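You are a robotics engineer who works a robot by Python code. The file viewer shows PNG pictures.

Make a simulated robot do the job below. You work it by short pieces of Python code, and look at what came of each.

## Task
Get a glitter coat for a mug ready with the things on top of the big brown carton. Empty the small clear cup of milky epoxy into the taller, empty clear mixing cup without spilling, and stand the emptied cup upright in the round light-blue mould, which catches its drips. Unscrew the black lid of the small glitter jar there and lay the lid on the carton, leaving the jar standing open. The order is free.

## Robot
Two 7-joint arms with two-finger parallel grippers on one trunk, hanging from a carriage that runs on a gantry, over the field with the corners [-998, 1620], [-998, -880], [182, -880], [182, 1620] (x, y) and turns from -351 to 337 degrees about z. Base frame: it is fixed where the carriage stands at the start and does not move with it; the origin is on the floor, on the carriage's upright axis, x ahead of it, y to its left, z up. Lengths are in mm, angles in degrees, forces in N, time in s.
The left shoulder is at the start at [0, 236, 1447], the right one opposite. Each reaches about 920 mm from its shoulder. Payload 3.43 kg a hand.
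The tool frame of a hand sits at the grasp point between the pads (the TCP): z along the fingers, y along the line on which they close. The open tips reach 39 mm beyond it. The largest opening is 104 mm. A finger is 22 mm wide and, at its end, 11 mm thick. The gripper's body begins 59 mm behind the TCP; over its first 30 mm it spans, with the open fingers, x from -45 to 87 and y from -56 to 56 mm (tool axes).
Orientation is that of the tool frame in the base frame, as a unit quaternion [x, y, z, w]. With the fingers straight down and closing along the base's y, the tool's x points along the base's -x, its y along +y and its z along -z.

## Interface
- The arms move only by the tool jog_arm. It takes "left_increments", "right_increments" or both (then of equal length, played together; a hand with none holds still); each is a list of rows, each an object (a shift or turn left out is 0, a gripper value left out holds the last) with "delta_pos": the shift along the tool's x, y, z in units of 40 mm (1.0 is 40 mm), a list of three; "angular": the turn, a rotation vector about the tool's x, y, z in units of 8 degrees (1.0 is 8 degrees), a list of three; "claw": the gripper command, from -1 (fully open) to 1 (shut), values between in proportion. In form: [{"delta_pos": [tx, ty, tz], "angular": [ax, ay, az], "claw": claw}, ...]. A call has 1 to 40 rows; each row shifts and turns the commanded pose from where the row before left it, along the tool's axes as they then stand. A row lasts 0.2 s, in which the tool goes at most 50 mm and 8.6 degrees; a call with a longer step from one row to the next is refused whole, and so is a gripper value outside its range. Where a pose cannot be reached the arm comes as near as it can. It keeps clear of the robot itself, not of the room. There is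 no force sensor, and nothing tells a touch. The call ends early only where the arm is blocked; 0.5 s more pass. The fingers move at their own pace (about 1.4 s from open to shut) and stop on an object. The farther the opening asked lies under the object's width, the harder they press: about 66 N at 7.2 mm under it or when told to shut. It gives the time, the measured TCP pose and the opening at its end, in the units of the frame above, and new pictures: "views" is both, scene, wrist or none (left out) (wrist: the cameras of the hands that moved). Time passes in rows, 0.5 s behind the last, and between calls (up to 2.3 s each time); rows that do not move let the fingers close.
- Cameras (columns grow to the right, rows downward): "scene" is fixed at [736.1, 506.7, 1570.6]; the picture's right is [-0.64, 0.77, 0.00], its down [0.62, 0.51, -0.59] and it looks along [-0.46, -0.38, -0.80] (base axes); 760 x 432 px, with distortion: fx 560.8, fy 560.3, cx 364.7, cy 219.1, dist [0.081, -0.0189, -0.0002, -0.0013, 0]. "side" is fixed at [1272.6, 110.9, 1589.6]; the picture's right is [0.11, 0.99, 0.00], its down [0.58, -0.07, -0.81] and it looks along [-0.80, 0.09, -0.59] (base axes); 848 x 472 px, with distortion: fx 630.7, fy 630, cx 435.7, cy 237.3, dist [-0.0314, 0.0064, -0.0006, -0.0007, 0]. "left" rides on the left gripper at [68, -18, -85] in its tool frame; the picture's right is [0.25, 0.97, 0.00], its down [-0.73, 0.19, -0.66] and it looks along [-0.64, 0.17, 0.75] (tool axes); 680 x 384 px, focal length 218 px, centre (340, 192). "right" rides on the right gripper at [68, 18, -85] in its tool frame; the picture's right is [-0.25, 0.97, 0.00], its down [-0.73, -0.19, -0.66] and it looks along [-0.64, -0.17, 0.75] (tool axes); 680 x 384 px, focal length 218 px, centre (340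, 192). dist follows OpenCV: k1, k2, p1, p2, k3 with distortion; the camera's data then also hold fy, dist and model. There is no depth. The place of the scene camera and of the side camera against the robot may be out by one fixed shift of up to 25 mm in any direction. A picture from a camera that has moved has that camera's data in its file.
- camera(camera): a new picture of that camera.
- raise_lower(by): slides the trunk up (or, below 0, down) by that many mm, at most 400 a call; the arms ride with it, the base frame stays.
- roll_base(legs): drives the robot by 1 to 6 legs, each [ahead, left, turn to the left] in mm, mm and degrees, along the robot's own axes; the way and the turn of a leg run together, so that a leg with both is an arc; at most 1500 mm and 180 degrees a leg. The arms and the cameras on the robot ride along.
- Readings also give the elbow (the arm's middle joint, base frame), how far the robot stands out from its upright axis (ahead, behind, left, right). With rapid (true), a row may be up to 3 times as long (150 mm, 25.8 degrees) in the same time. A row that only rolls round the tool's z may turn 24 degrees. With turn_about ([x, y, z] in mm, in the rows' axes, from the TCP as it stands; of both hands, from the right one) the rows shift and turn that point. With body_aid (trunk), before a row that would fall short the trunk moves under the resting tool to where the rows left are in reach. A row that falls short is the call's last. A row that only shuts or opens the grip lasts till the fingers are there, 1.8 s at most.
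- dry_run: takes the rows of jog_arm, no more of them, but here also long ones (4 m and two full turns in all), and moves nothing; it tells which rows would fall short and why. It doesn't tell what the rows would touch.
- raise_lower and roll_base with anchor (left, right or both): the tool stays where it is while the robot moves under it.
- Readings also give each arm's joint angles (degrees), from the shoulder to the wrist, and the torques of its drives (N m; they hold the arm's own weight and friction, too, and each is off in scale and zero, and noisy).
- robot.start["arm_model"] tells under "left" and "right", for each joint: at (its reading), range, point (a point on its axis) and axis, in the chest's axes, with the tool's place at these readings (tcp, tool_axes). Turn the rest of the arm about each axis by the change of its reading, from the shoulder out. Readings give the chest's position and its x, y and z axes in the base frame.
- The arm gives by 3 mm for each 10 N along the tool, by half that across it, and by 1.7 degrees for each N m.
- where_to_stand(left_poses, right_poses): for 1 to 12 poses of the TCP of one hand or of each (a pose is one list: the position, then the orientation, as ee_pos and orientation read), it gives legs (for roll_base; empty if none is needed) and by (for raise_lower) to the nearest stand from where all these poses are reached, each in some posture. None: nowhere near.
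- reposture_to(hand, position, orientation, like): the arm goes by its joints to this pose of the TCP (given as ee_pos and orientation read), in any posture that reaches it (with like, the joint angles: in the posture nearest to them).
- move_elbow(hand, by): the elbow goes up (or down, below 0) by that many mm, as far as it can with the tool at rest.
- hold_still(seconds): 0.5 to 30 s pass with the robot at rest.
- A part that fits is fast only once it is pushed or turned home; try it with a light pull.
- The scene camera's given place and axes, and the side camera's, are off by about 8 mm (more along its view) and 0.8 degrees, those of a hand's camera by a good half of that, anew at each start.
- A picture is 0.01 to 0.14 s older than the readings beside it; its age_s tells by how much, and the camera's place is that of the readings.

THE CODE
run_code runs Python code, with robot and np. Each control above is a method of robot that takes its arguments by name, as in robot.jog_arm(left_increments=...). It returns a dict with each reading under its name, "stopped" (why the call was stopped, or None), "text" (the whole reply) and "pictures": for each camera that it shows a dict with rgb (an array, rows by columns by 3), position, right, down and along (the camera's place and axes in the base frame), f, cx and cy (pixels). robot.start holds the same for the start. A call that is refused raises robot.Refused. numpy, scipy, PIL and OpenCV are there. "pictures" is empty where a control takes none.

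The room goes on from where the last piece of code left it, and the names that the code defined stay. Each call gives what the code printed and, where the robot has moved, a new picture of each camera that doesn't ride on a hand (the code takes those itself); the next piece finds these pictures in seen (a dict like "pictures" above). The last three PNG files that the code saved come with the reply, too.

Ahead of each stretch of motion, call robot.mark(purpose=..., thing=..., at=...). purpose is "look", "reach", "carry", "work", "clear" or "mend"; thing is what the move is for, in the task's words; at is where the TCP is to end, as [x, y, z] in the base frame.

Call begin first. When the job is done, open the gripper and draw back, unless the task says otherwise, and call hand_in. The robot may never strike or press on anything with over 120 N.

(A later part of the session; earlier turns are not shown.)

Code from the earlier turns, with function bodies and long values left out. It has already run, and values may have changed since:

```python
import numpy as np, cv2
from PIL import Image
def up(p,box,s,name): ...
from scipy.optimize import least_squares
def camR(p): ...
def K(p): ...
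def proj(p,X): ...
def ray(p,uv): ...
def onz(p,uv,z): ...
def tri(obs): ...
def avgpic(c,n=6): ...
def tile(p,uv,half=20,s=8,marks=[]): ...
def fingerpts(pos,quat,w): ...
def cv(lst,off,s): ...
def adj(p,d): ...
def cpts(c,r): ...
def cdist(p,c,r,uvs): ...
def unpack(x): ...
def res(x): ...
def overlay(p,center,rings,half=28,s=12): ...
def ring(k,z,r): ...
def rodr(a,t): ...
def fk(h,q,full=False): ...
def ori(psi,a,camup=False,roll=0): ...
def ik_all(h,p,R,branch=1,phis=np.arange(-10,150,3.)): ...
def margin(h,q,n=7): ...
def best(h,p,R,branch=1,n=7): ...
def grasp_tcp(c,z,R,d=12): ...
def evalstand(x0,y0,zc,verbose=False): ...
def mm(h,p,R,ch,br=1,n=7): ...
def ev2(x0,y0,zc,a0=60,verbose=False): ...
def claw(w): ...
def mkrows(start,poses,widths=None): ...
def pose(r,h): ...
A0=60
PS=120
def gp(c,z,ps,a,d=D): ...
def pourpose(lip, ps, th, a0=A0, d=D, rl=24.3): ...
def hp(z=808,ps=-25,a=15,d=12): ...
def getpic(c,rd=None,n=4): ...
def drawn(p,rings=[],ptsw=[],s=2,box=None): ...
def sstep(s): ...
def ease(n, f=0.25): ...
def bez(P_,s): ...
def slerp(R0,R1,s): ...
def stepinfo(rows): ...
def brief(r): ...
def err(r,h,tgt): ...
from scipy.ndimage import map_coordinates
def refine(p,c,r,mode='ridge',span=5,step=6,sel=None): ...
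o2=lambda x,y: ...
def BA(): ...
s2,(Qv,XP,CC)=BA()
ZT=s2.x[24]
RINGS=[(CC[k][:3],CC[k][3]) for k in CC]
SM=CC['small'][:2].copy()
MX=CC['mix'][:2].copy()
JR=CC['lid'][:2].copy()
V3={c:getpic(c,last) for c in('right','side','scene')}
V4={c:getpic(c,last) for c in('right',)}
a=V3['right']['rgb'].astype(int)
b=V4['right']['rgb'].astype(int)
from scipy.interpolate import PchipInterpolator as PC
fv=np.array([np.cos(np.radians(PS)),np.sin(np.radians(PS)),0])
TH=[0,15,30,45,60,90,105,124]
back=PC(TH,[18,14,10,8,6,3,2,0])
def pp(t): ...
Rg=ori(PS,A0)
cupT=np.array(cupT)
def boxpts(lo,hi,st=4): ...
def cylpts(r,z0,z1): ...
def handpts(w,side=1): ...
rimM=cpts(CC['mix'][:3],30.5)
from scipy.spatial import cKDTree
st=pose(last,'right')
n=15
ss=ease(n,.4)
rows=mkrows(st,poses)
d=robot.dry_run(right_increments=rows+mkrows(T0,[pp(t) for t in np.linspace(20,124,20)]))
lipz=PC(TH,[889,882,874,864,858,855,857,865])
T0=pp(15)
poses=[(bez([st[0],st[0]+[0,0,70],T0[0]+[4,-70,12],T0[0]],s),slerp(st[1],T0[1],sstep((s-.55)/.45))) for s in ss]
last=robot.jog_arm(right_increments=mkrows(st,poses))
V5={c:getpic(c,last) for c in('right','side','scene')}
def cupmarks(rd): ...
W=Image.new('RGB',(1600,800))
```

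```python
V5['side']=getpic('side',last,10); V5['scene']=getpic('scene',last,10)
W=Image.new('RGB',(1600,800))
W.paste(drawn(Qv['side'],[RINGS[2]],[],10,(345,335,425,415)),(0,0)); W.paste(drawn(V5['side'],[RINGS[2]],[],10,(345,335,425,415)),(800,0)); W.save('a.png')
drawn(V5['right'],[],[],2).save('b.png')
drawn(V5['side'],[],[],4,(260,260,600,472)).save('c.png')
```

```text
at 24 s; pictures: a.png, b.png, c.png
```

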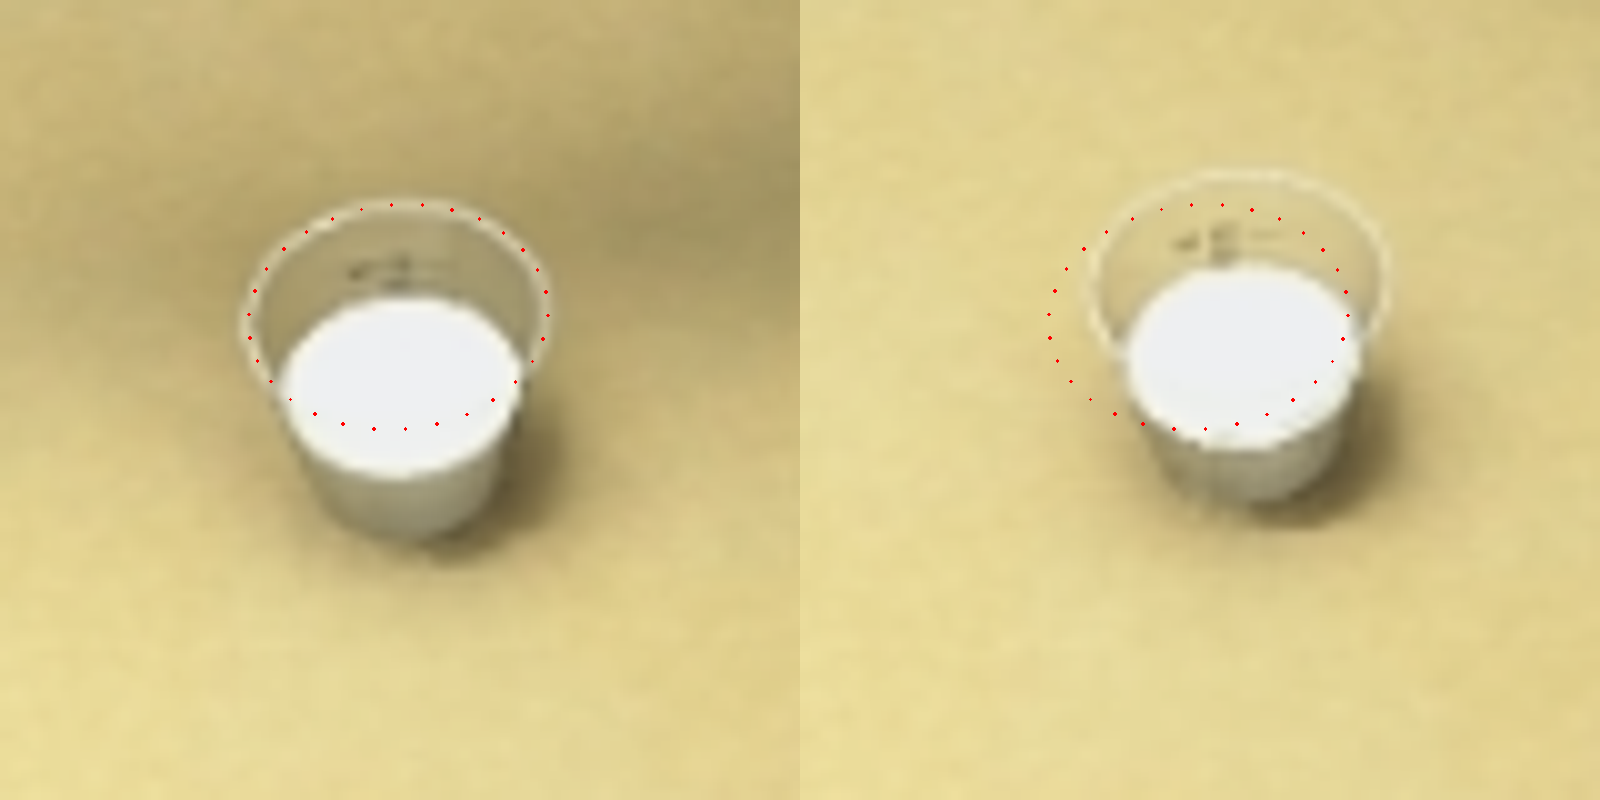

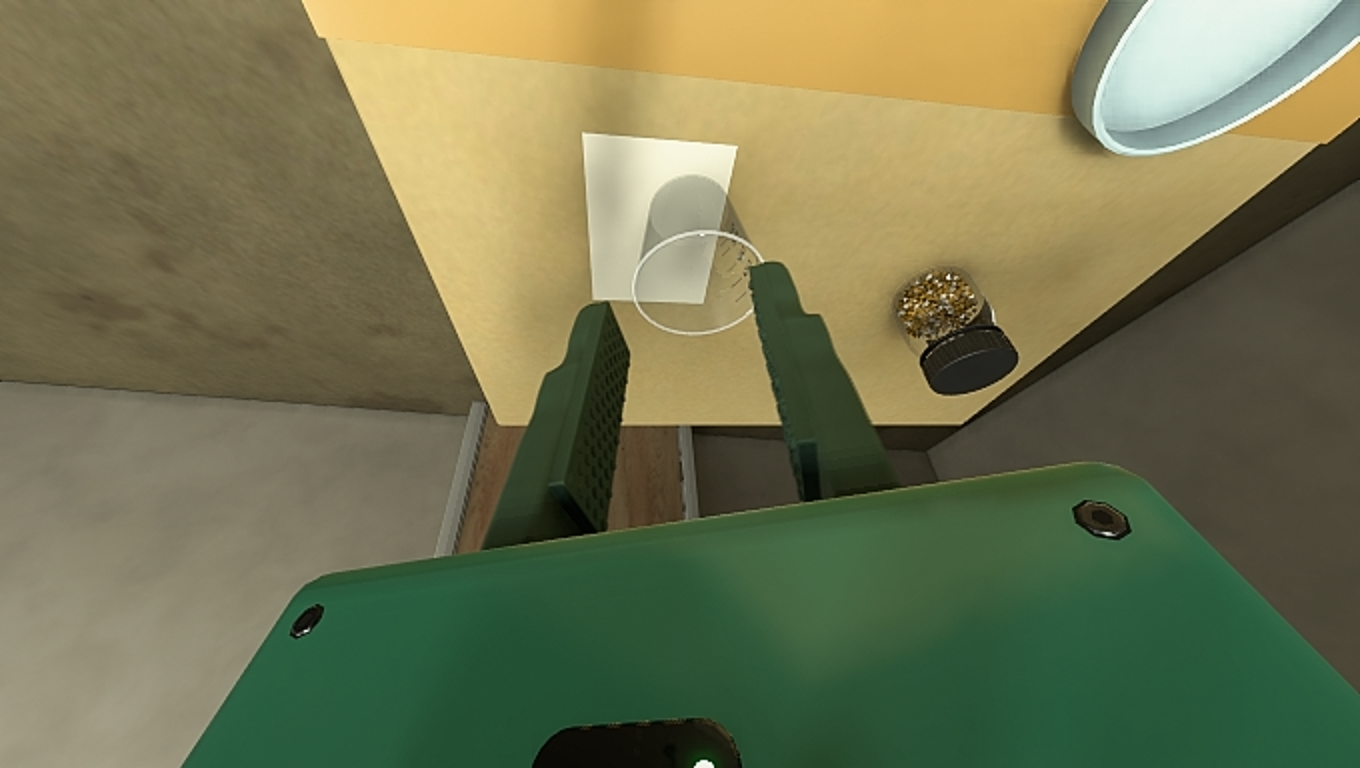

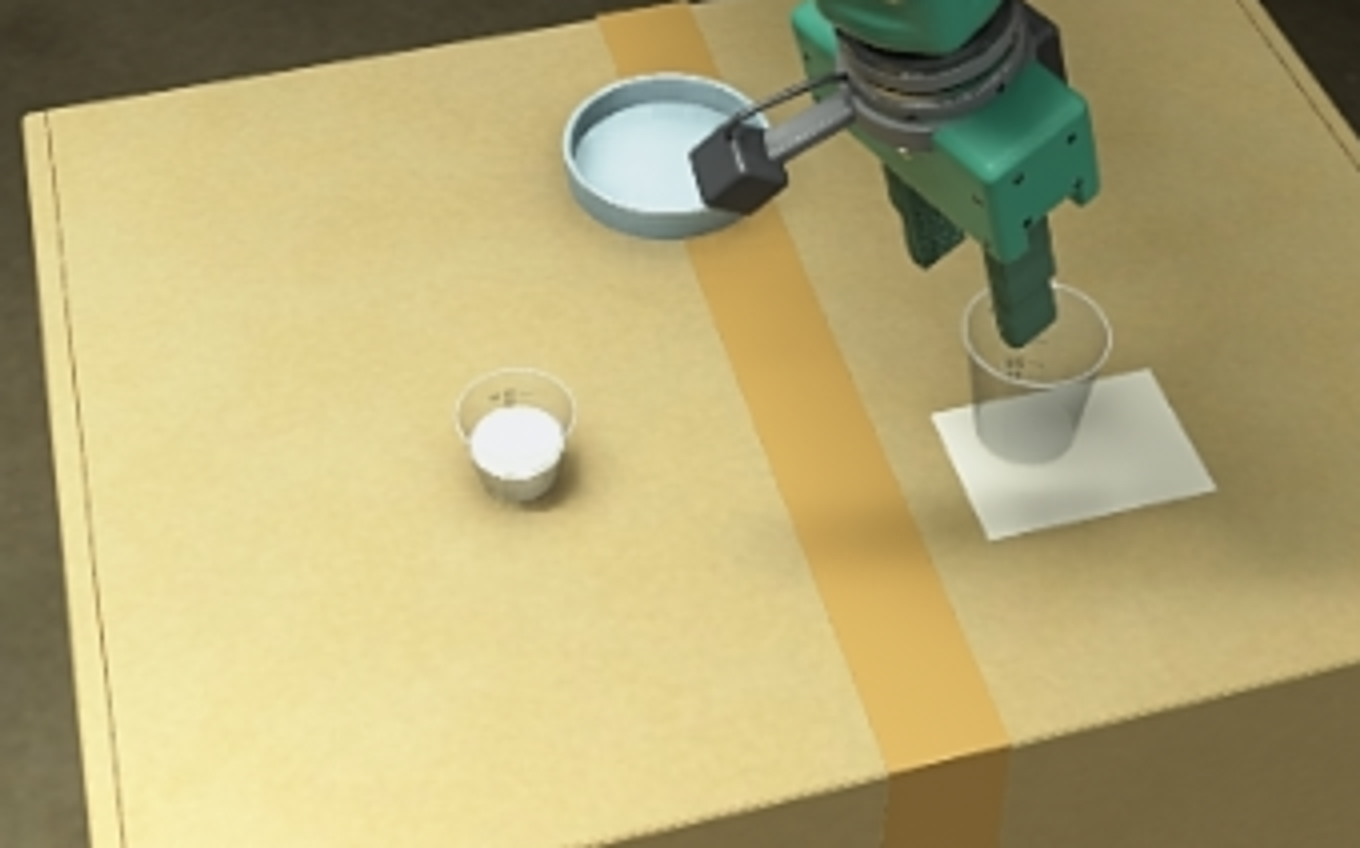

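```python
from scipy.ndimage import gaussian_filter
def shift_est(A,B,box,d,ch=0):
    a=gaussian_filter(A[...,ch].astype(float),.6);b=gaussian_filter(B[...,ch].astype(float),.6)
    yy,xx=np.mgrid[box[1]:box[3],box[0]:box[2]]; best=[]
    for s in np.arange(-6,6,.02):
        w=map_coordinates(b,[yy+s*d[1],xx+s*d[0]],order=1).ravel(); best.append((-np.corrcoef(w,a[yy,xx].ravel())[0,1],s))
    return min(best)
rd=V3['right']['rd']; pr,Rr=pose(rd,'right')
def fshift(pa,pb,loc,half=5):
    uv=proj(pa,pr+Rr@np.array(loc))[0]; d=proj(pa,pr+Rr@(np.array(loc)+[0,1,0]))[0]-uv
    u,v=uv.round().astype(int); return shift_est(pa['rgb'],pb['rgb'],(u-half,v-half,u+half,v+half),d),uv.round()
print('hand cam V3->V4',[fshift(V3['right'],V4['right'],l) for l in[(11,-34,20),(11,34,20),(11,-37,0),(11,37,0)]])
print('hand cam V3->V5',[fshift(V3['right'],V5['right'],l) for l in[(11,-34,20),(11,34,20),(11,-37,0),(11,37,0)]])
print('scene V3->V4(rest)',[fshift(V3['scene'],V4['scene'],l,4) for l in[(11,-34,20),(11,-34,0),(11,-34,-20),(-11,-23,-5),(-11,34,20),(-11,34,0),(11,23,-5)]])
W=Image.new('RGB',(1600,800))
W.paste(tile(V3['scene'],(220,312),40,10),(0,0));W.paste(tile(V4['scene'],(220,312),40,10),(800,0));W.save('a.png')
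p=V5['side']; c0=onz(p,(389.2,362.4),817.2); uv=refine(p,c0,23.9,span=1.5)
f=least_squares(lambda x:cdist(p,np.r_[x,817.2],23.88,np.array(uv)),c0[:2],loss='soft_l1'); print(c0,f.x,len(uv)); SM2=f.x
p=Qv['side']; uv=refine(p,CC['small'][:3],23.9,span=1.5)
f=least_squares(lambda x:cdist(p,np.r_[x,817.2],23.88,np.array(uv)),c0[:2],loss='soft_l1'); print(f.x,SM); SM2=SM2-f.x+SM; print(SM2)
```

```text
hand cam V3->V4 [((np.float64(-0.9972956613061267), np.float64(1.079999999999849)), array([284., 164.])), ((np.float64(-0.9989080110551289), np.float64(-1.0800000000001049)), array([398., 137.])), ((np.float64(-0.9956414428658373), np.float64(1.1399999999998478)), array([271., 186.])), ((np.float64(-0.9877780763844123), np.float64(-1.1000000000001044)), array([413., 155.]))]
hand cam V3->V5 [((np.float64(-0.9980567268238646), np.float64(1.3599999999998431)), array([284., 164.])), ((np.float64(-0.9936318334243011), np.float64(-1.3800000000000985)), array([398., 137.])), ((np.float64(-0.9892924673717288), np.float64(1.5399999999998393)), array([271., 186.])), ((np.float64(-0.9851272937827789), np.float64(-1.4200000000000976)), array([413., 155.]))]
scene V3->V4(rest) [((np.float64(-0.9984504734403662), np.float64(1.2599999999998452)), array([216., 336.])), ((np.float64(-0.9977318360835109), np.float64(1.179999999999847)), array([207., 330.])), ((np.float64(-0.9989442564474463), np.float64(1.079999999999849)), array([197., 324.])), ((np.float64(-0.9932943151033552), np.float64(1.1999999999998465)), array([218., 320.])), ((np.float64(-0.9988876458395461), np.float64(-1.0000000000001066)), array([242., 292.])), ((np.float64(-0.9989444578335852), np.float64(-1.0400000000001057)), array([233., 285.])), ((np.float64(-0.9969214475219258), np.float64(-1.1600000000001032)), array([217.,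 292.]))]
[553.43 118.24 817.2 ] [555.13 117.62] 21
[561.98 110.56] [561.51 110.88]
[554.66 117.95]
at 24 s; pictures: a.png
```

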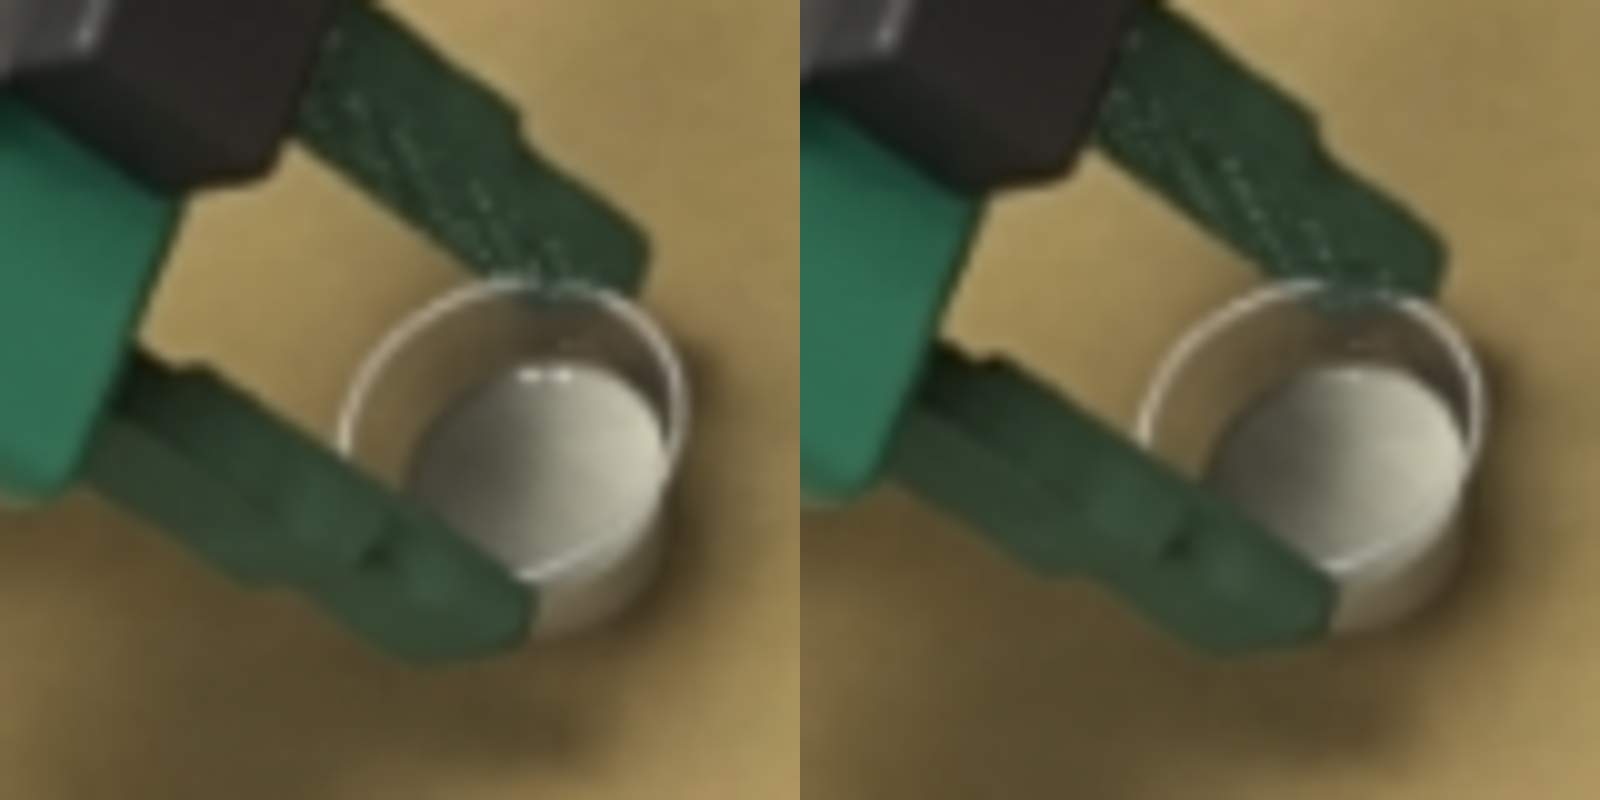

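```python
D2=24
st=pose(last,'right'); G=gp(SM2,817,PS,A0,D2)
robot.mark(purpose='mend',thing='small clear cup of epoxy',at=G[0].round().tolist())
n=14; ss=ease(n,.4)
poses=[(bez([st[0],st[0]+[0,-90,5],G[0]-G[1][:,2]*75+[0,0,25],G[0]-G[1][:,2]*55,G[0]],s),slerp(st[1],G[1],sstep(s/.6))) for s in ss]
cupW=np.vstack([cpts(np.r_[SM2,817.5-37.5*h_],24.6 if h_==0 else 23-7*h_)[::3] for h_ in np.linspace(0,1,12)]); kd=cKDTree(cupW)
for p,R in poses:
    H=handpts(70)@R.T+p; print(p.round(),kd.query(H)[0].min().round(1),H[:,2].min().round())
rows=mkrows(st,poses,[70]*n); print(stepinfo(rows))
d=robot.dry_run(right_increments=rows); print(d['text'])
if 'every row' in d['text']:
    last=robot.jog_arm(right_increments=rows); brief(last); print(err(last,'right',G))
    V6={c:getpic(c,last) for c in('right','side','scene')}
    drawn(V6['right'],[(np.r_[SM2,817.2],23.9),(np.r_[SM2,ZT],15.5)],[],5,(220,60,480,280)).save('a.png')
```

```text
[575. 290. 912.] 135.8 872.0
[575. 274. 913.] 122.6 872.0
[575. 249. 914.] 102.5 873.0
[575. 218. 914.] 79.8 874.0
[575. 184. 913.] 61.4 873.0
[575. 153. 909.] 51.8 869.0
[574. 128. 902.] 45.6 863.0
[573. 111. 893.] 36.2 854.0
[570. 102. 881.] 24.9 841.0
[567.  99. 866.] 14.5 827.0
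[564. 102. 852.] 10.1 813.0
[561. 107. 840.] 10.5 801.0
[559. 110. 833.] 10.5 793.0
[558. 111. 830.] 10.6 791.0
(np.float64(34.111717573125865), np.float64(3.643991604683667))
every row is in reach
stopped: None t 27.7
left [357.5, 852.1, 989.5] [0.003, 1.0, 0.001, -0.001] w 103.9 q [36.2, -39.8, 74.5, 80.5, 114.5, 154.4, 78.2] tau [1.1, 11.12, 19.79, 8.18, 0.17, 0.3, 0.16]
right [557.4, 110.8, 828.9] [0.836, -0.483, -0.225, -0.13] w 69.9 q [13.9, 20.9, 31.5, 31.2, 153.7, 131.8, -0.6] tau [-2.8, 20.6, 18.2, 11.03, 0.34, 0.4, -0.09]
chest [51.3, 395.7, 1313.1]
(array([-1. , -0.7, -1.1]), array([ 0.11,  0.06, -0.03]))
at 28 s; pictures: scene, side, a.png
```

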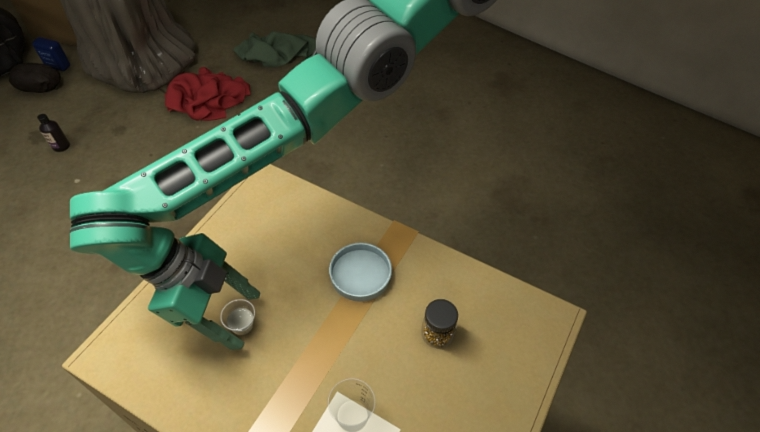

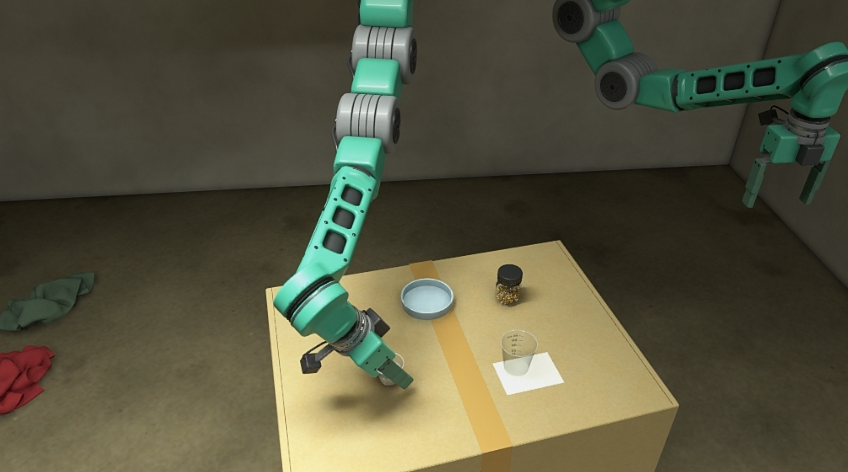

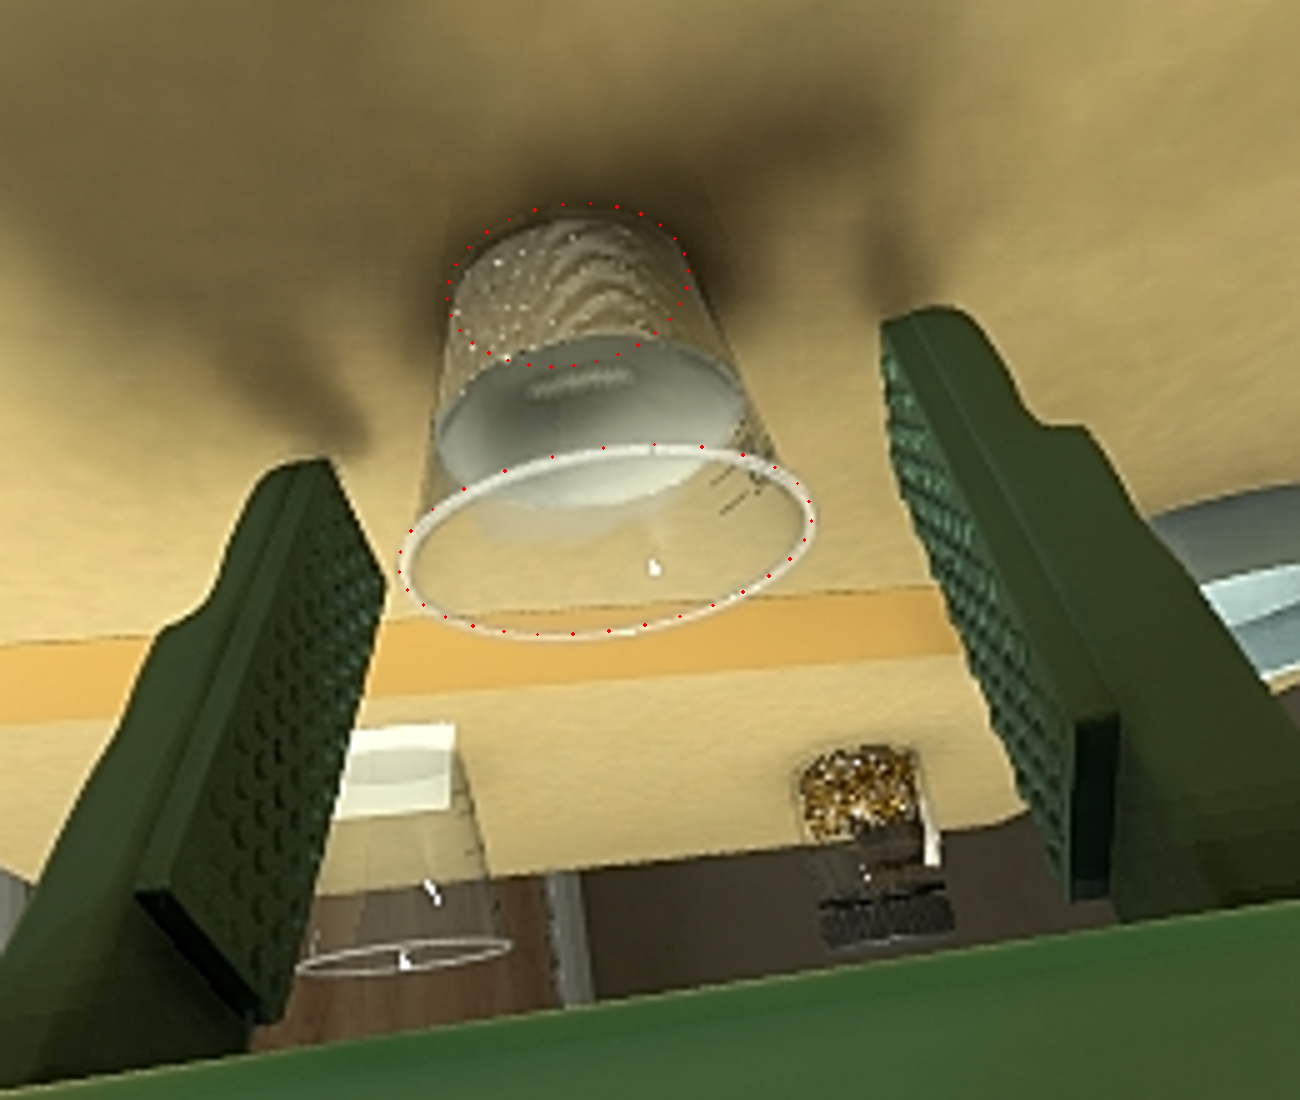

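```python
last=robot.jog_arm(right_increments=[{'claw':claw(39.0)}]); brief(last)
V7={c:getpic(c,last) for c in('right',)}
rd=last; pr,Rr=pose(rd,'right')
print('vs free 42.0',[fshift(V5['right'],V7['right'],l)[0] for l in[(11,-32,20),(11,32,20),(11,-35,0),(11,35,0)]] if False else '')
def fsh(pa,pb,loc,half=5):
    pr,Rr=pose(pa['rd'],'right')
    uv=proj(pa,pr+Rr@np.array(loc))[0]; d=proj(pa,pr+Rr@(np.array(loc)+[0,1,0]))[0]-uv
    u,v=uv.round().astype(int); return round(float(shift_est(pa['rgb'],pb['rgb'],(u-half,v-half,u+half,v+half),d)[1]),2)
L=[(11,-34,20),(11,34,20),(11,-37,0),(11,37,0)]
print('V3(45.2)->now',[fsh(V3['right'],V7['right'],l) for l in L])
W=Image.new('RGB',(1800,1000))
W.paste(drawn(V6['right'],[],[],9,(292,90,392,200)),(0,0)); W.paste(drawn(V7['right'],[],[],9,(292,90,392,200)),(900,0)); W.save('a.png')
```

```text
stopped: None t 29.8
left [357.5, 852.2, 989.5] [0.003, 1.0, 0.001, -0.001] w 103.9 q [36.2, -39.8, 74.5, 80.5, 114.5, 154.4, 78.2] tau [0.68, 10.6, 19.89, 8.43, 0.18, 0.34, 0.19]
right [557.2, 111.0, 828.7] [0.836, -0.483, -0.225, -0.13] w 42.7 q [13.9, 20.9, 31.5, 31.2, 153.7, 131.7, -0.6] tau [-3.01, 20.42, 17.38, 10.17, 0.41, 0.47, -0.08]
chest [51.3, 395.7, 1313.1]
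vs free 42.0 
V3(45.2)->now [1.68, -1.66, 1.86, -1.74]
at 30 s; pictures: scene, side, a.png
```

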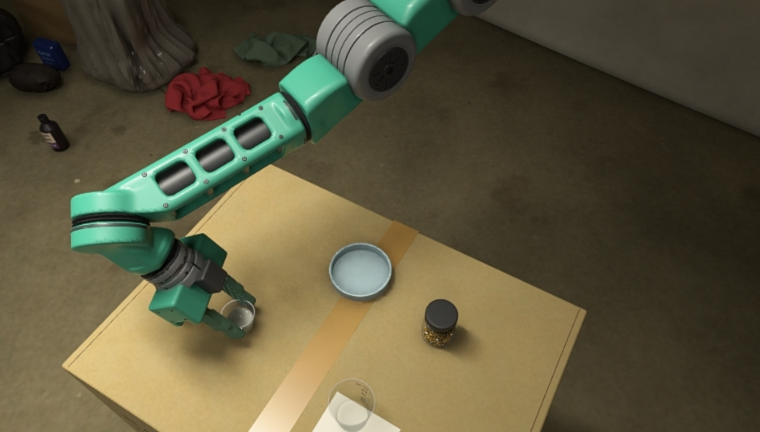

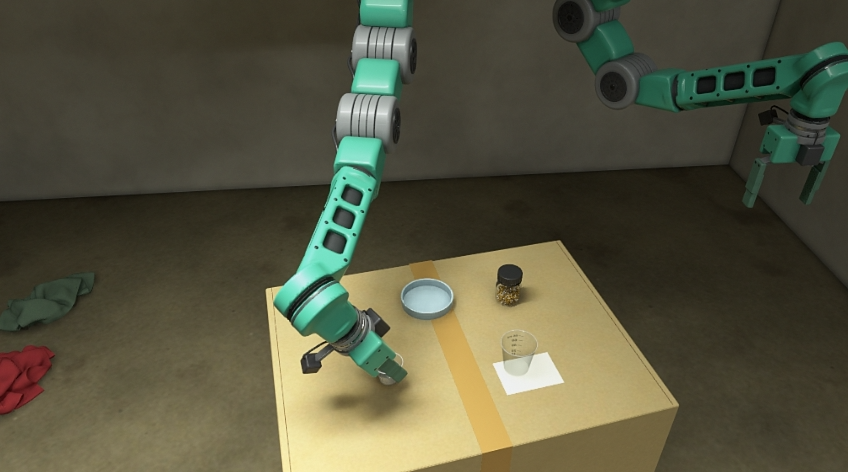

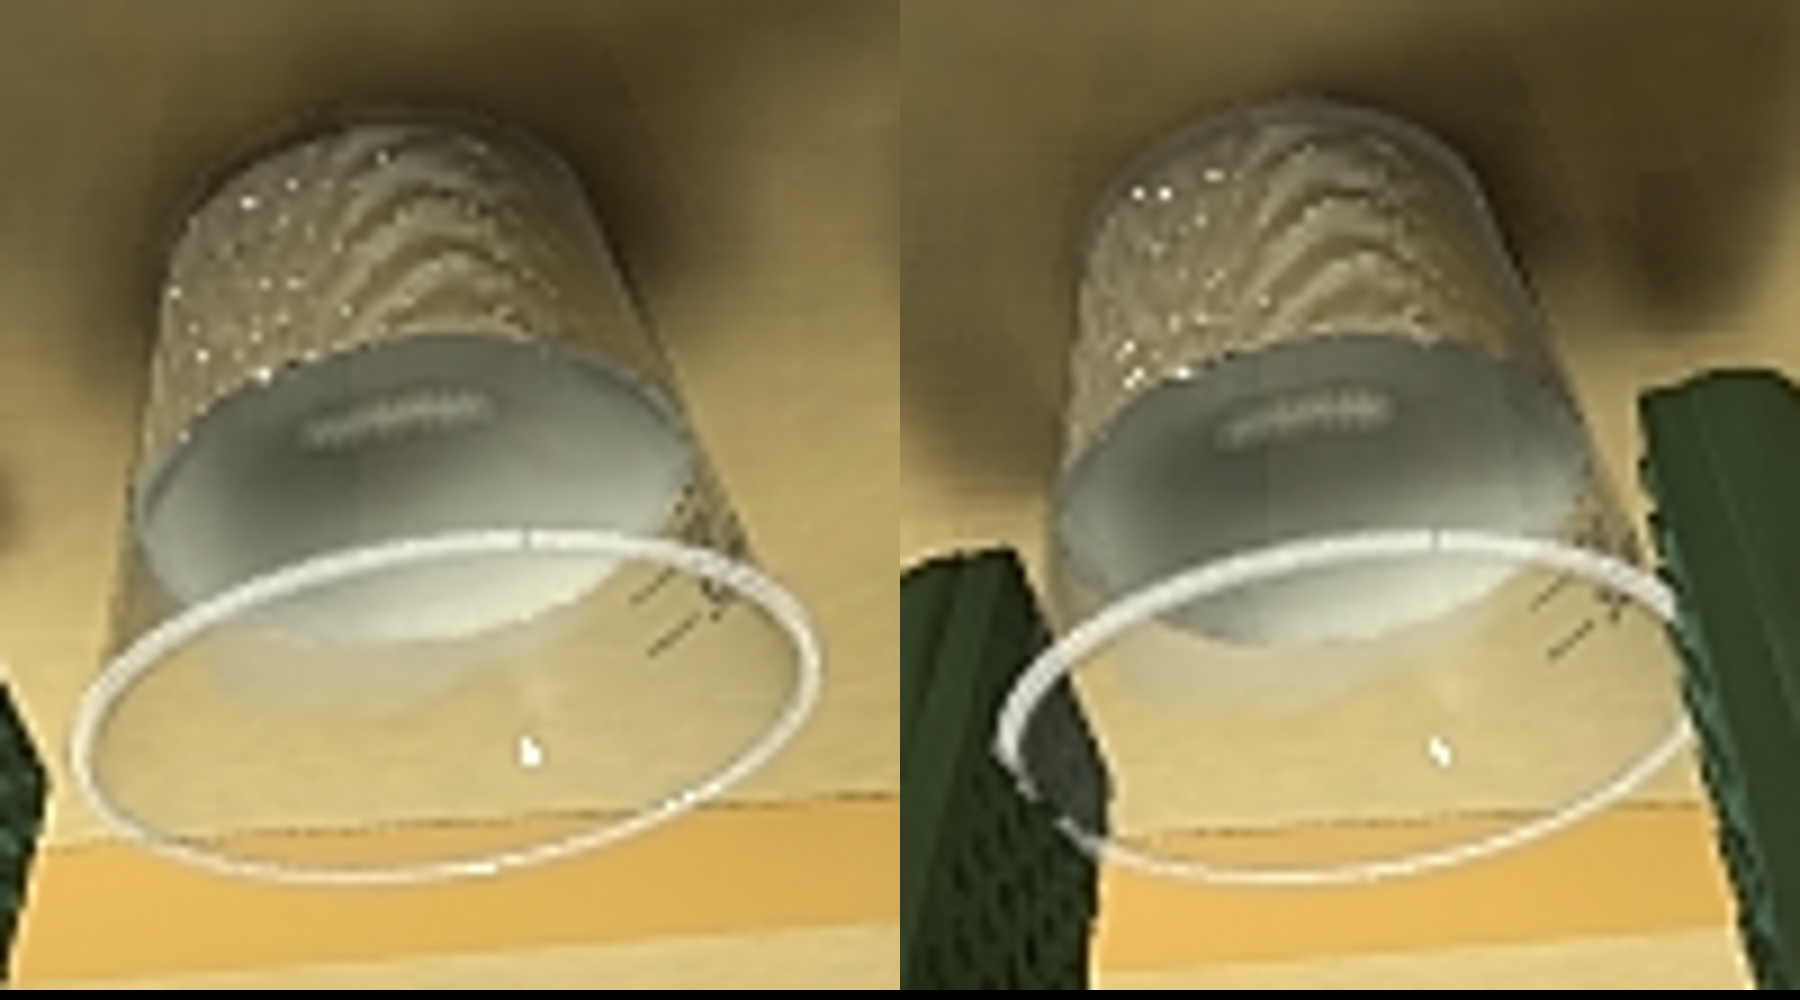

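```python
robot.mark(purpose='carry',thing='small clear cup of epoxy',at=pp(15)[0].round().tolist())
st=pose(last,'right'); poses=[(st[0]+np.array([0,0,10.])*s,st[1]) for s in ease(4,.5)]
last=robot.jog_arm(right_increments=mkrows(st,poses,[39.0]*4)); brief(last)
V8={c:getpic(c,last) for c in('right','side')}
W=Image.new('RGB',(1800,1000))
W.paste(drawn(V7['right'],[],[],9,(292,90,392,200)),(0,0)); W.paste(drawn(V8['right'],[],[],9,(292,90,392,200)),(900,0)); W.save('a.png')
print([fsh(V3['right'],V8['right'],l) for l in L])
```

```text
stopped: None t 31.0
left [357.5, 852.1, 989.5] [0.003, 1.0, 0.001, -0.001] w 103.9 q [36.2, -39.8, 74.5, 80.5, 114.5, 154.4, 78.2] tau [0.97, 10.44, 19.86, 8.65, 0.07, 0.33, 0.12]
right [557.9, 111.6, 840.5] [0.836, -0.483, -0.225, -0.13] w 42.7 q [13.9, 20.0, 33.5, 31.7, 152.1, 134.2, -1.8] tau [-2.33, 20.66, 17.46, 10.34, 0.27, 0.53, -0.17]
chest [51.4, 395.7, 1313.1]
[1.82, -1.78, 1.98, -1.86]
at 31 s; pictures: scene, side, a.png
```

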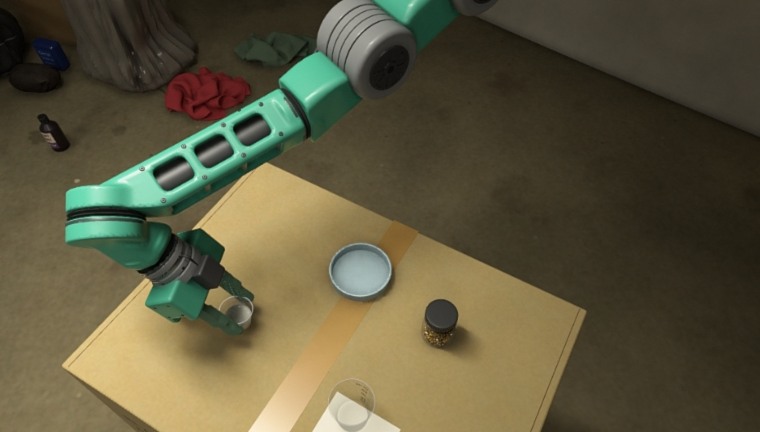

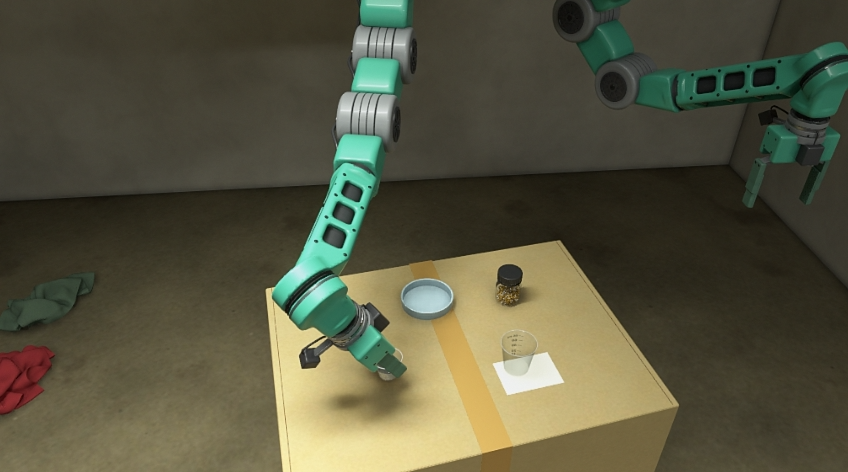

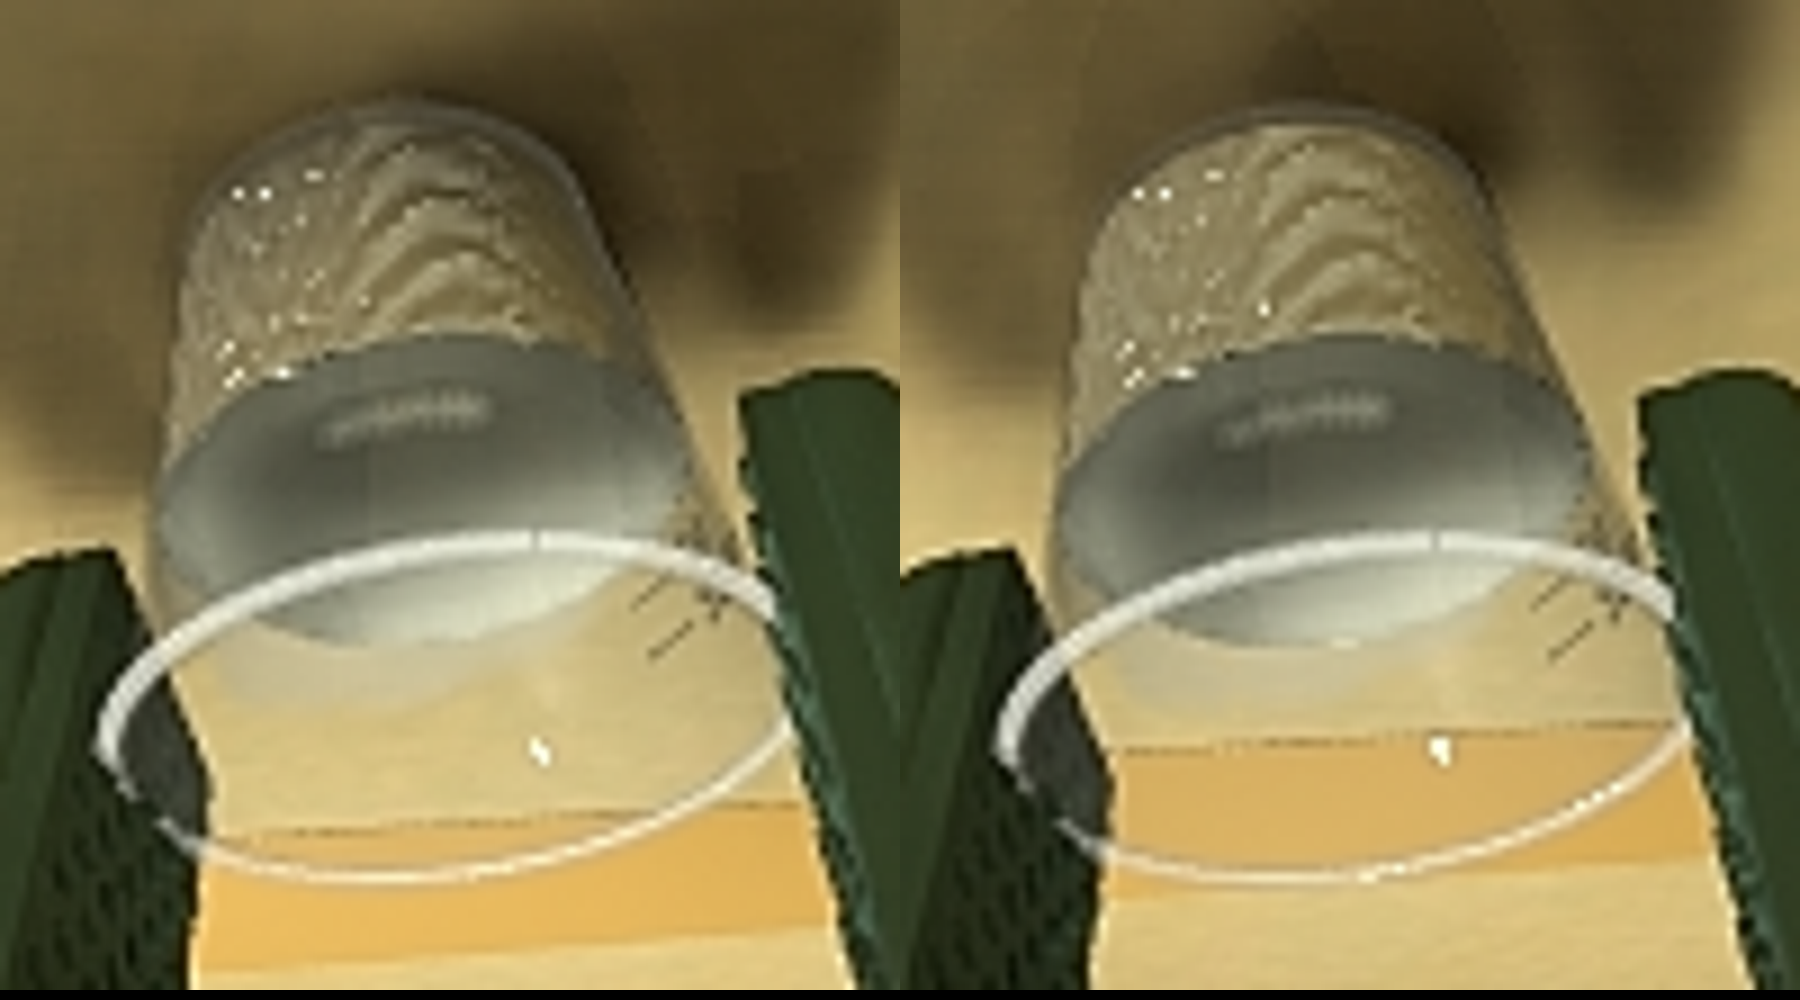

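```python
pr,Rr=pose(V7['right']['rd'],'right'); CT=Rr.T@(np.r_[SM2,817.2]-pr); print('rim centre in tool',CT); CT[1]=0
def pp(t):
    R=ori(PS,A0+t); lip=np.r_[MX,float(lipz(t))]-fv*float(back(t)); tr=np.radians(t)
    cen=lip-23.5*(fv*np.cos(tr)-np.array([0,0,1.])*np.sin(tr)); return cen-R@CT,R
cupT=cupT-[-0.8,0,24.6]+CT
for t in [15,30,45,60,75,90,105,124]:
    p,R=pp(t); C=cupT@R.T+p; H=handpts(42)@R.T+p
    print(t,p.round(),'cup-rim',cKDTree(C).query(rimM)[0].min().round(1),'hand-rim',cKDTree(H).query(rimM)[0].min().round(1),'hand min z',H[:,2].min().round())
st=pose(last,'right'); T0=pp(15)
n=15; ss=ease(n,.45)
poses=[(bez([st[0],st[0]+[2,20,55],T0[0]+[-3,-70,12],T0[0]],s),slerp(st[1],T0[1],sstep((s-.55)/.45))) for s in ss]
print([cKDTree(cupT@R.T+p).query(rimM)[0].min().round(1) for p,R in poses])
rows=mkrows(st,poses,[39.0]*n); print(stepinfo(rows))
d=robot.dry_run(right_increments=rows+mkrows(T0,[pp(t) for t in np.linspace(20,124,20)])); print(d['text'])
if 'every row' in d['text']:
    last=robot.jog_arm(right_increments=rows); brief(last); print(err(last,'right',T0))
    V9={c:getpic(c,last) for c in('right','side','scene')}
    drawn(V9['right'],[RINGS[3]],cupmarks(last),4,(200,20,480,280)).save('a.png')
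    W=Image.new('RGB',(1600,800))
    W.paste(drawn(V9['side'],[RINGS[3]],cupmarks(last),8,(460,285,560,385)),(0,0)); W.paste(drawn(V9['scene'],[RINGS[3]],cupmarks(last),8,(280,332,380,432)),(800,0)); W.save('b.png')
```

```text
rim centre in tool [-0.53 -1.27 13.6 ]
15 [572. 295. 901.] cup-rim 9.7 hand-rim 26.2 hand min z 861.0
30 [567. 304. 899.] cup-rim 8.6 hand-rim 22.3 hand min z 860.0
45 [562. 312. 894.] cup-rim 9.3 hand-rim 15.3 hand min z 853.0
60 [557. 321. 890.] cup-rim 11.3 hand-rim 13.1 hand min z 851.0
75 [552. 330. 889.] cup-rim 16.2 hand-rim 15.2 hand min z 853.0
90 [547. 338. 886.] cup-rim 22.2 hand-rim 18.7 hand min z 857.0
105 [543. 345. 884.] cup-rim 27.7 hand-rim 25.0 hand min z 856.0
124 [538. 354. 884.] cup-rim 34.1 hand-rim 35.2 hand min z 808.0
[np.float64(157.1), np.float64(154.6), np.float64(149.8), np.float64(142.3), np.float64(132.0), np.float64(119.0), np.float64(102.7), np.float64(83.7), np.float64(64.7), np.float64(47.9), np.float64(33.6), np.float64(22.0), np.float64(14.1), np.float64(10.4), np.float64(9.7)]
(np.float64(22.09423334111638), np.float64(4.255658450419627))
every row is in reach
stopped: None t 34.3
left [357.5, 852.2, 989.5] [0.003, 1.0, 0.001, -0.001] w 103.9 q [36.2, -39.8, 74.5, 80.5, 114.4, 154.4, 78.3] tau [0.8, 11.03, 19.72, 8.35, 0.08, 0.31, 0.12]
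right [572.2, 294.7, 900.2] [0.858, -0.496, -0.114, -0.068] w 42.7 q [-9.1, 10.5, 40.7, 48.5, 146.3, 132.1, 23.6] tau [-2.55, 18.98, 18.56, 11.68, 0.29, 0.1, -0.1]
chest [51.3, 395.7, 1313.1]
(array([ 0.6, -0.6, -0.9]), array([ 0.32, -0.05, -0.09]))
at 35 s; pictures: scene, side, a.png, b.png
```

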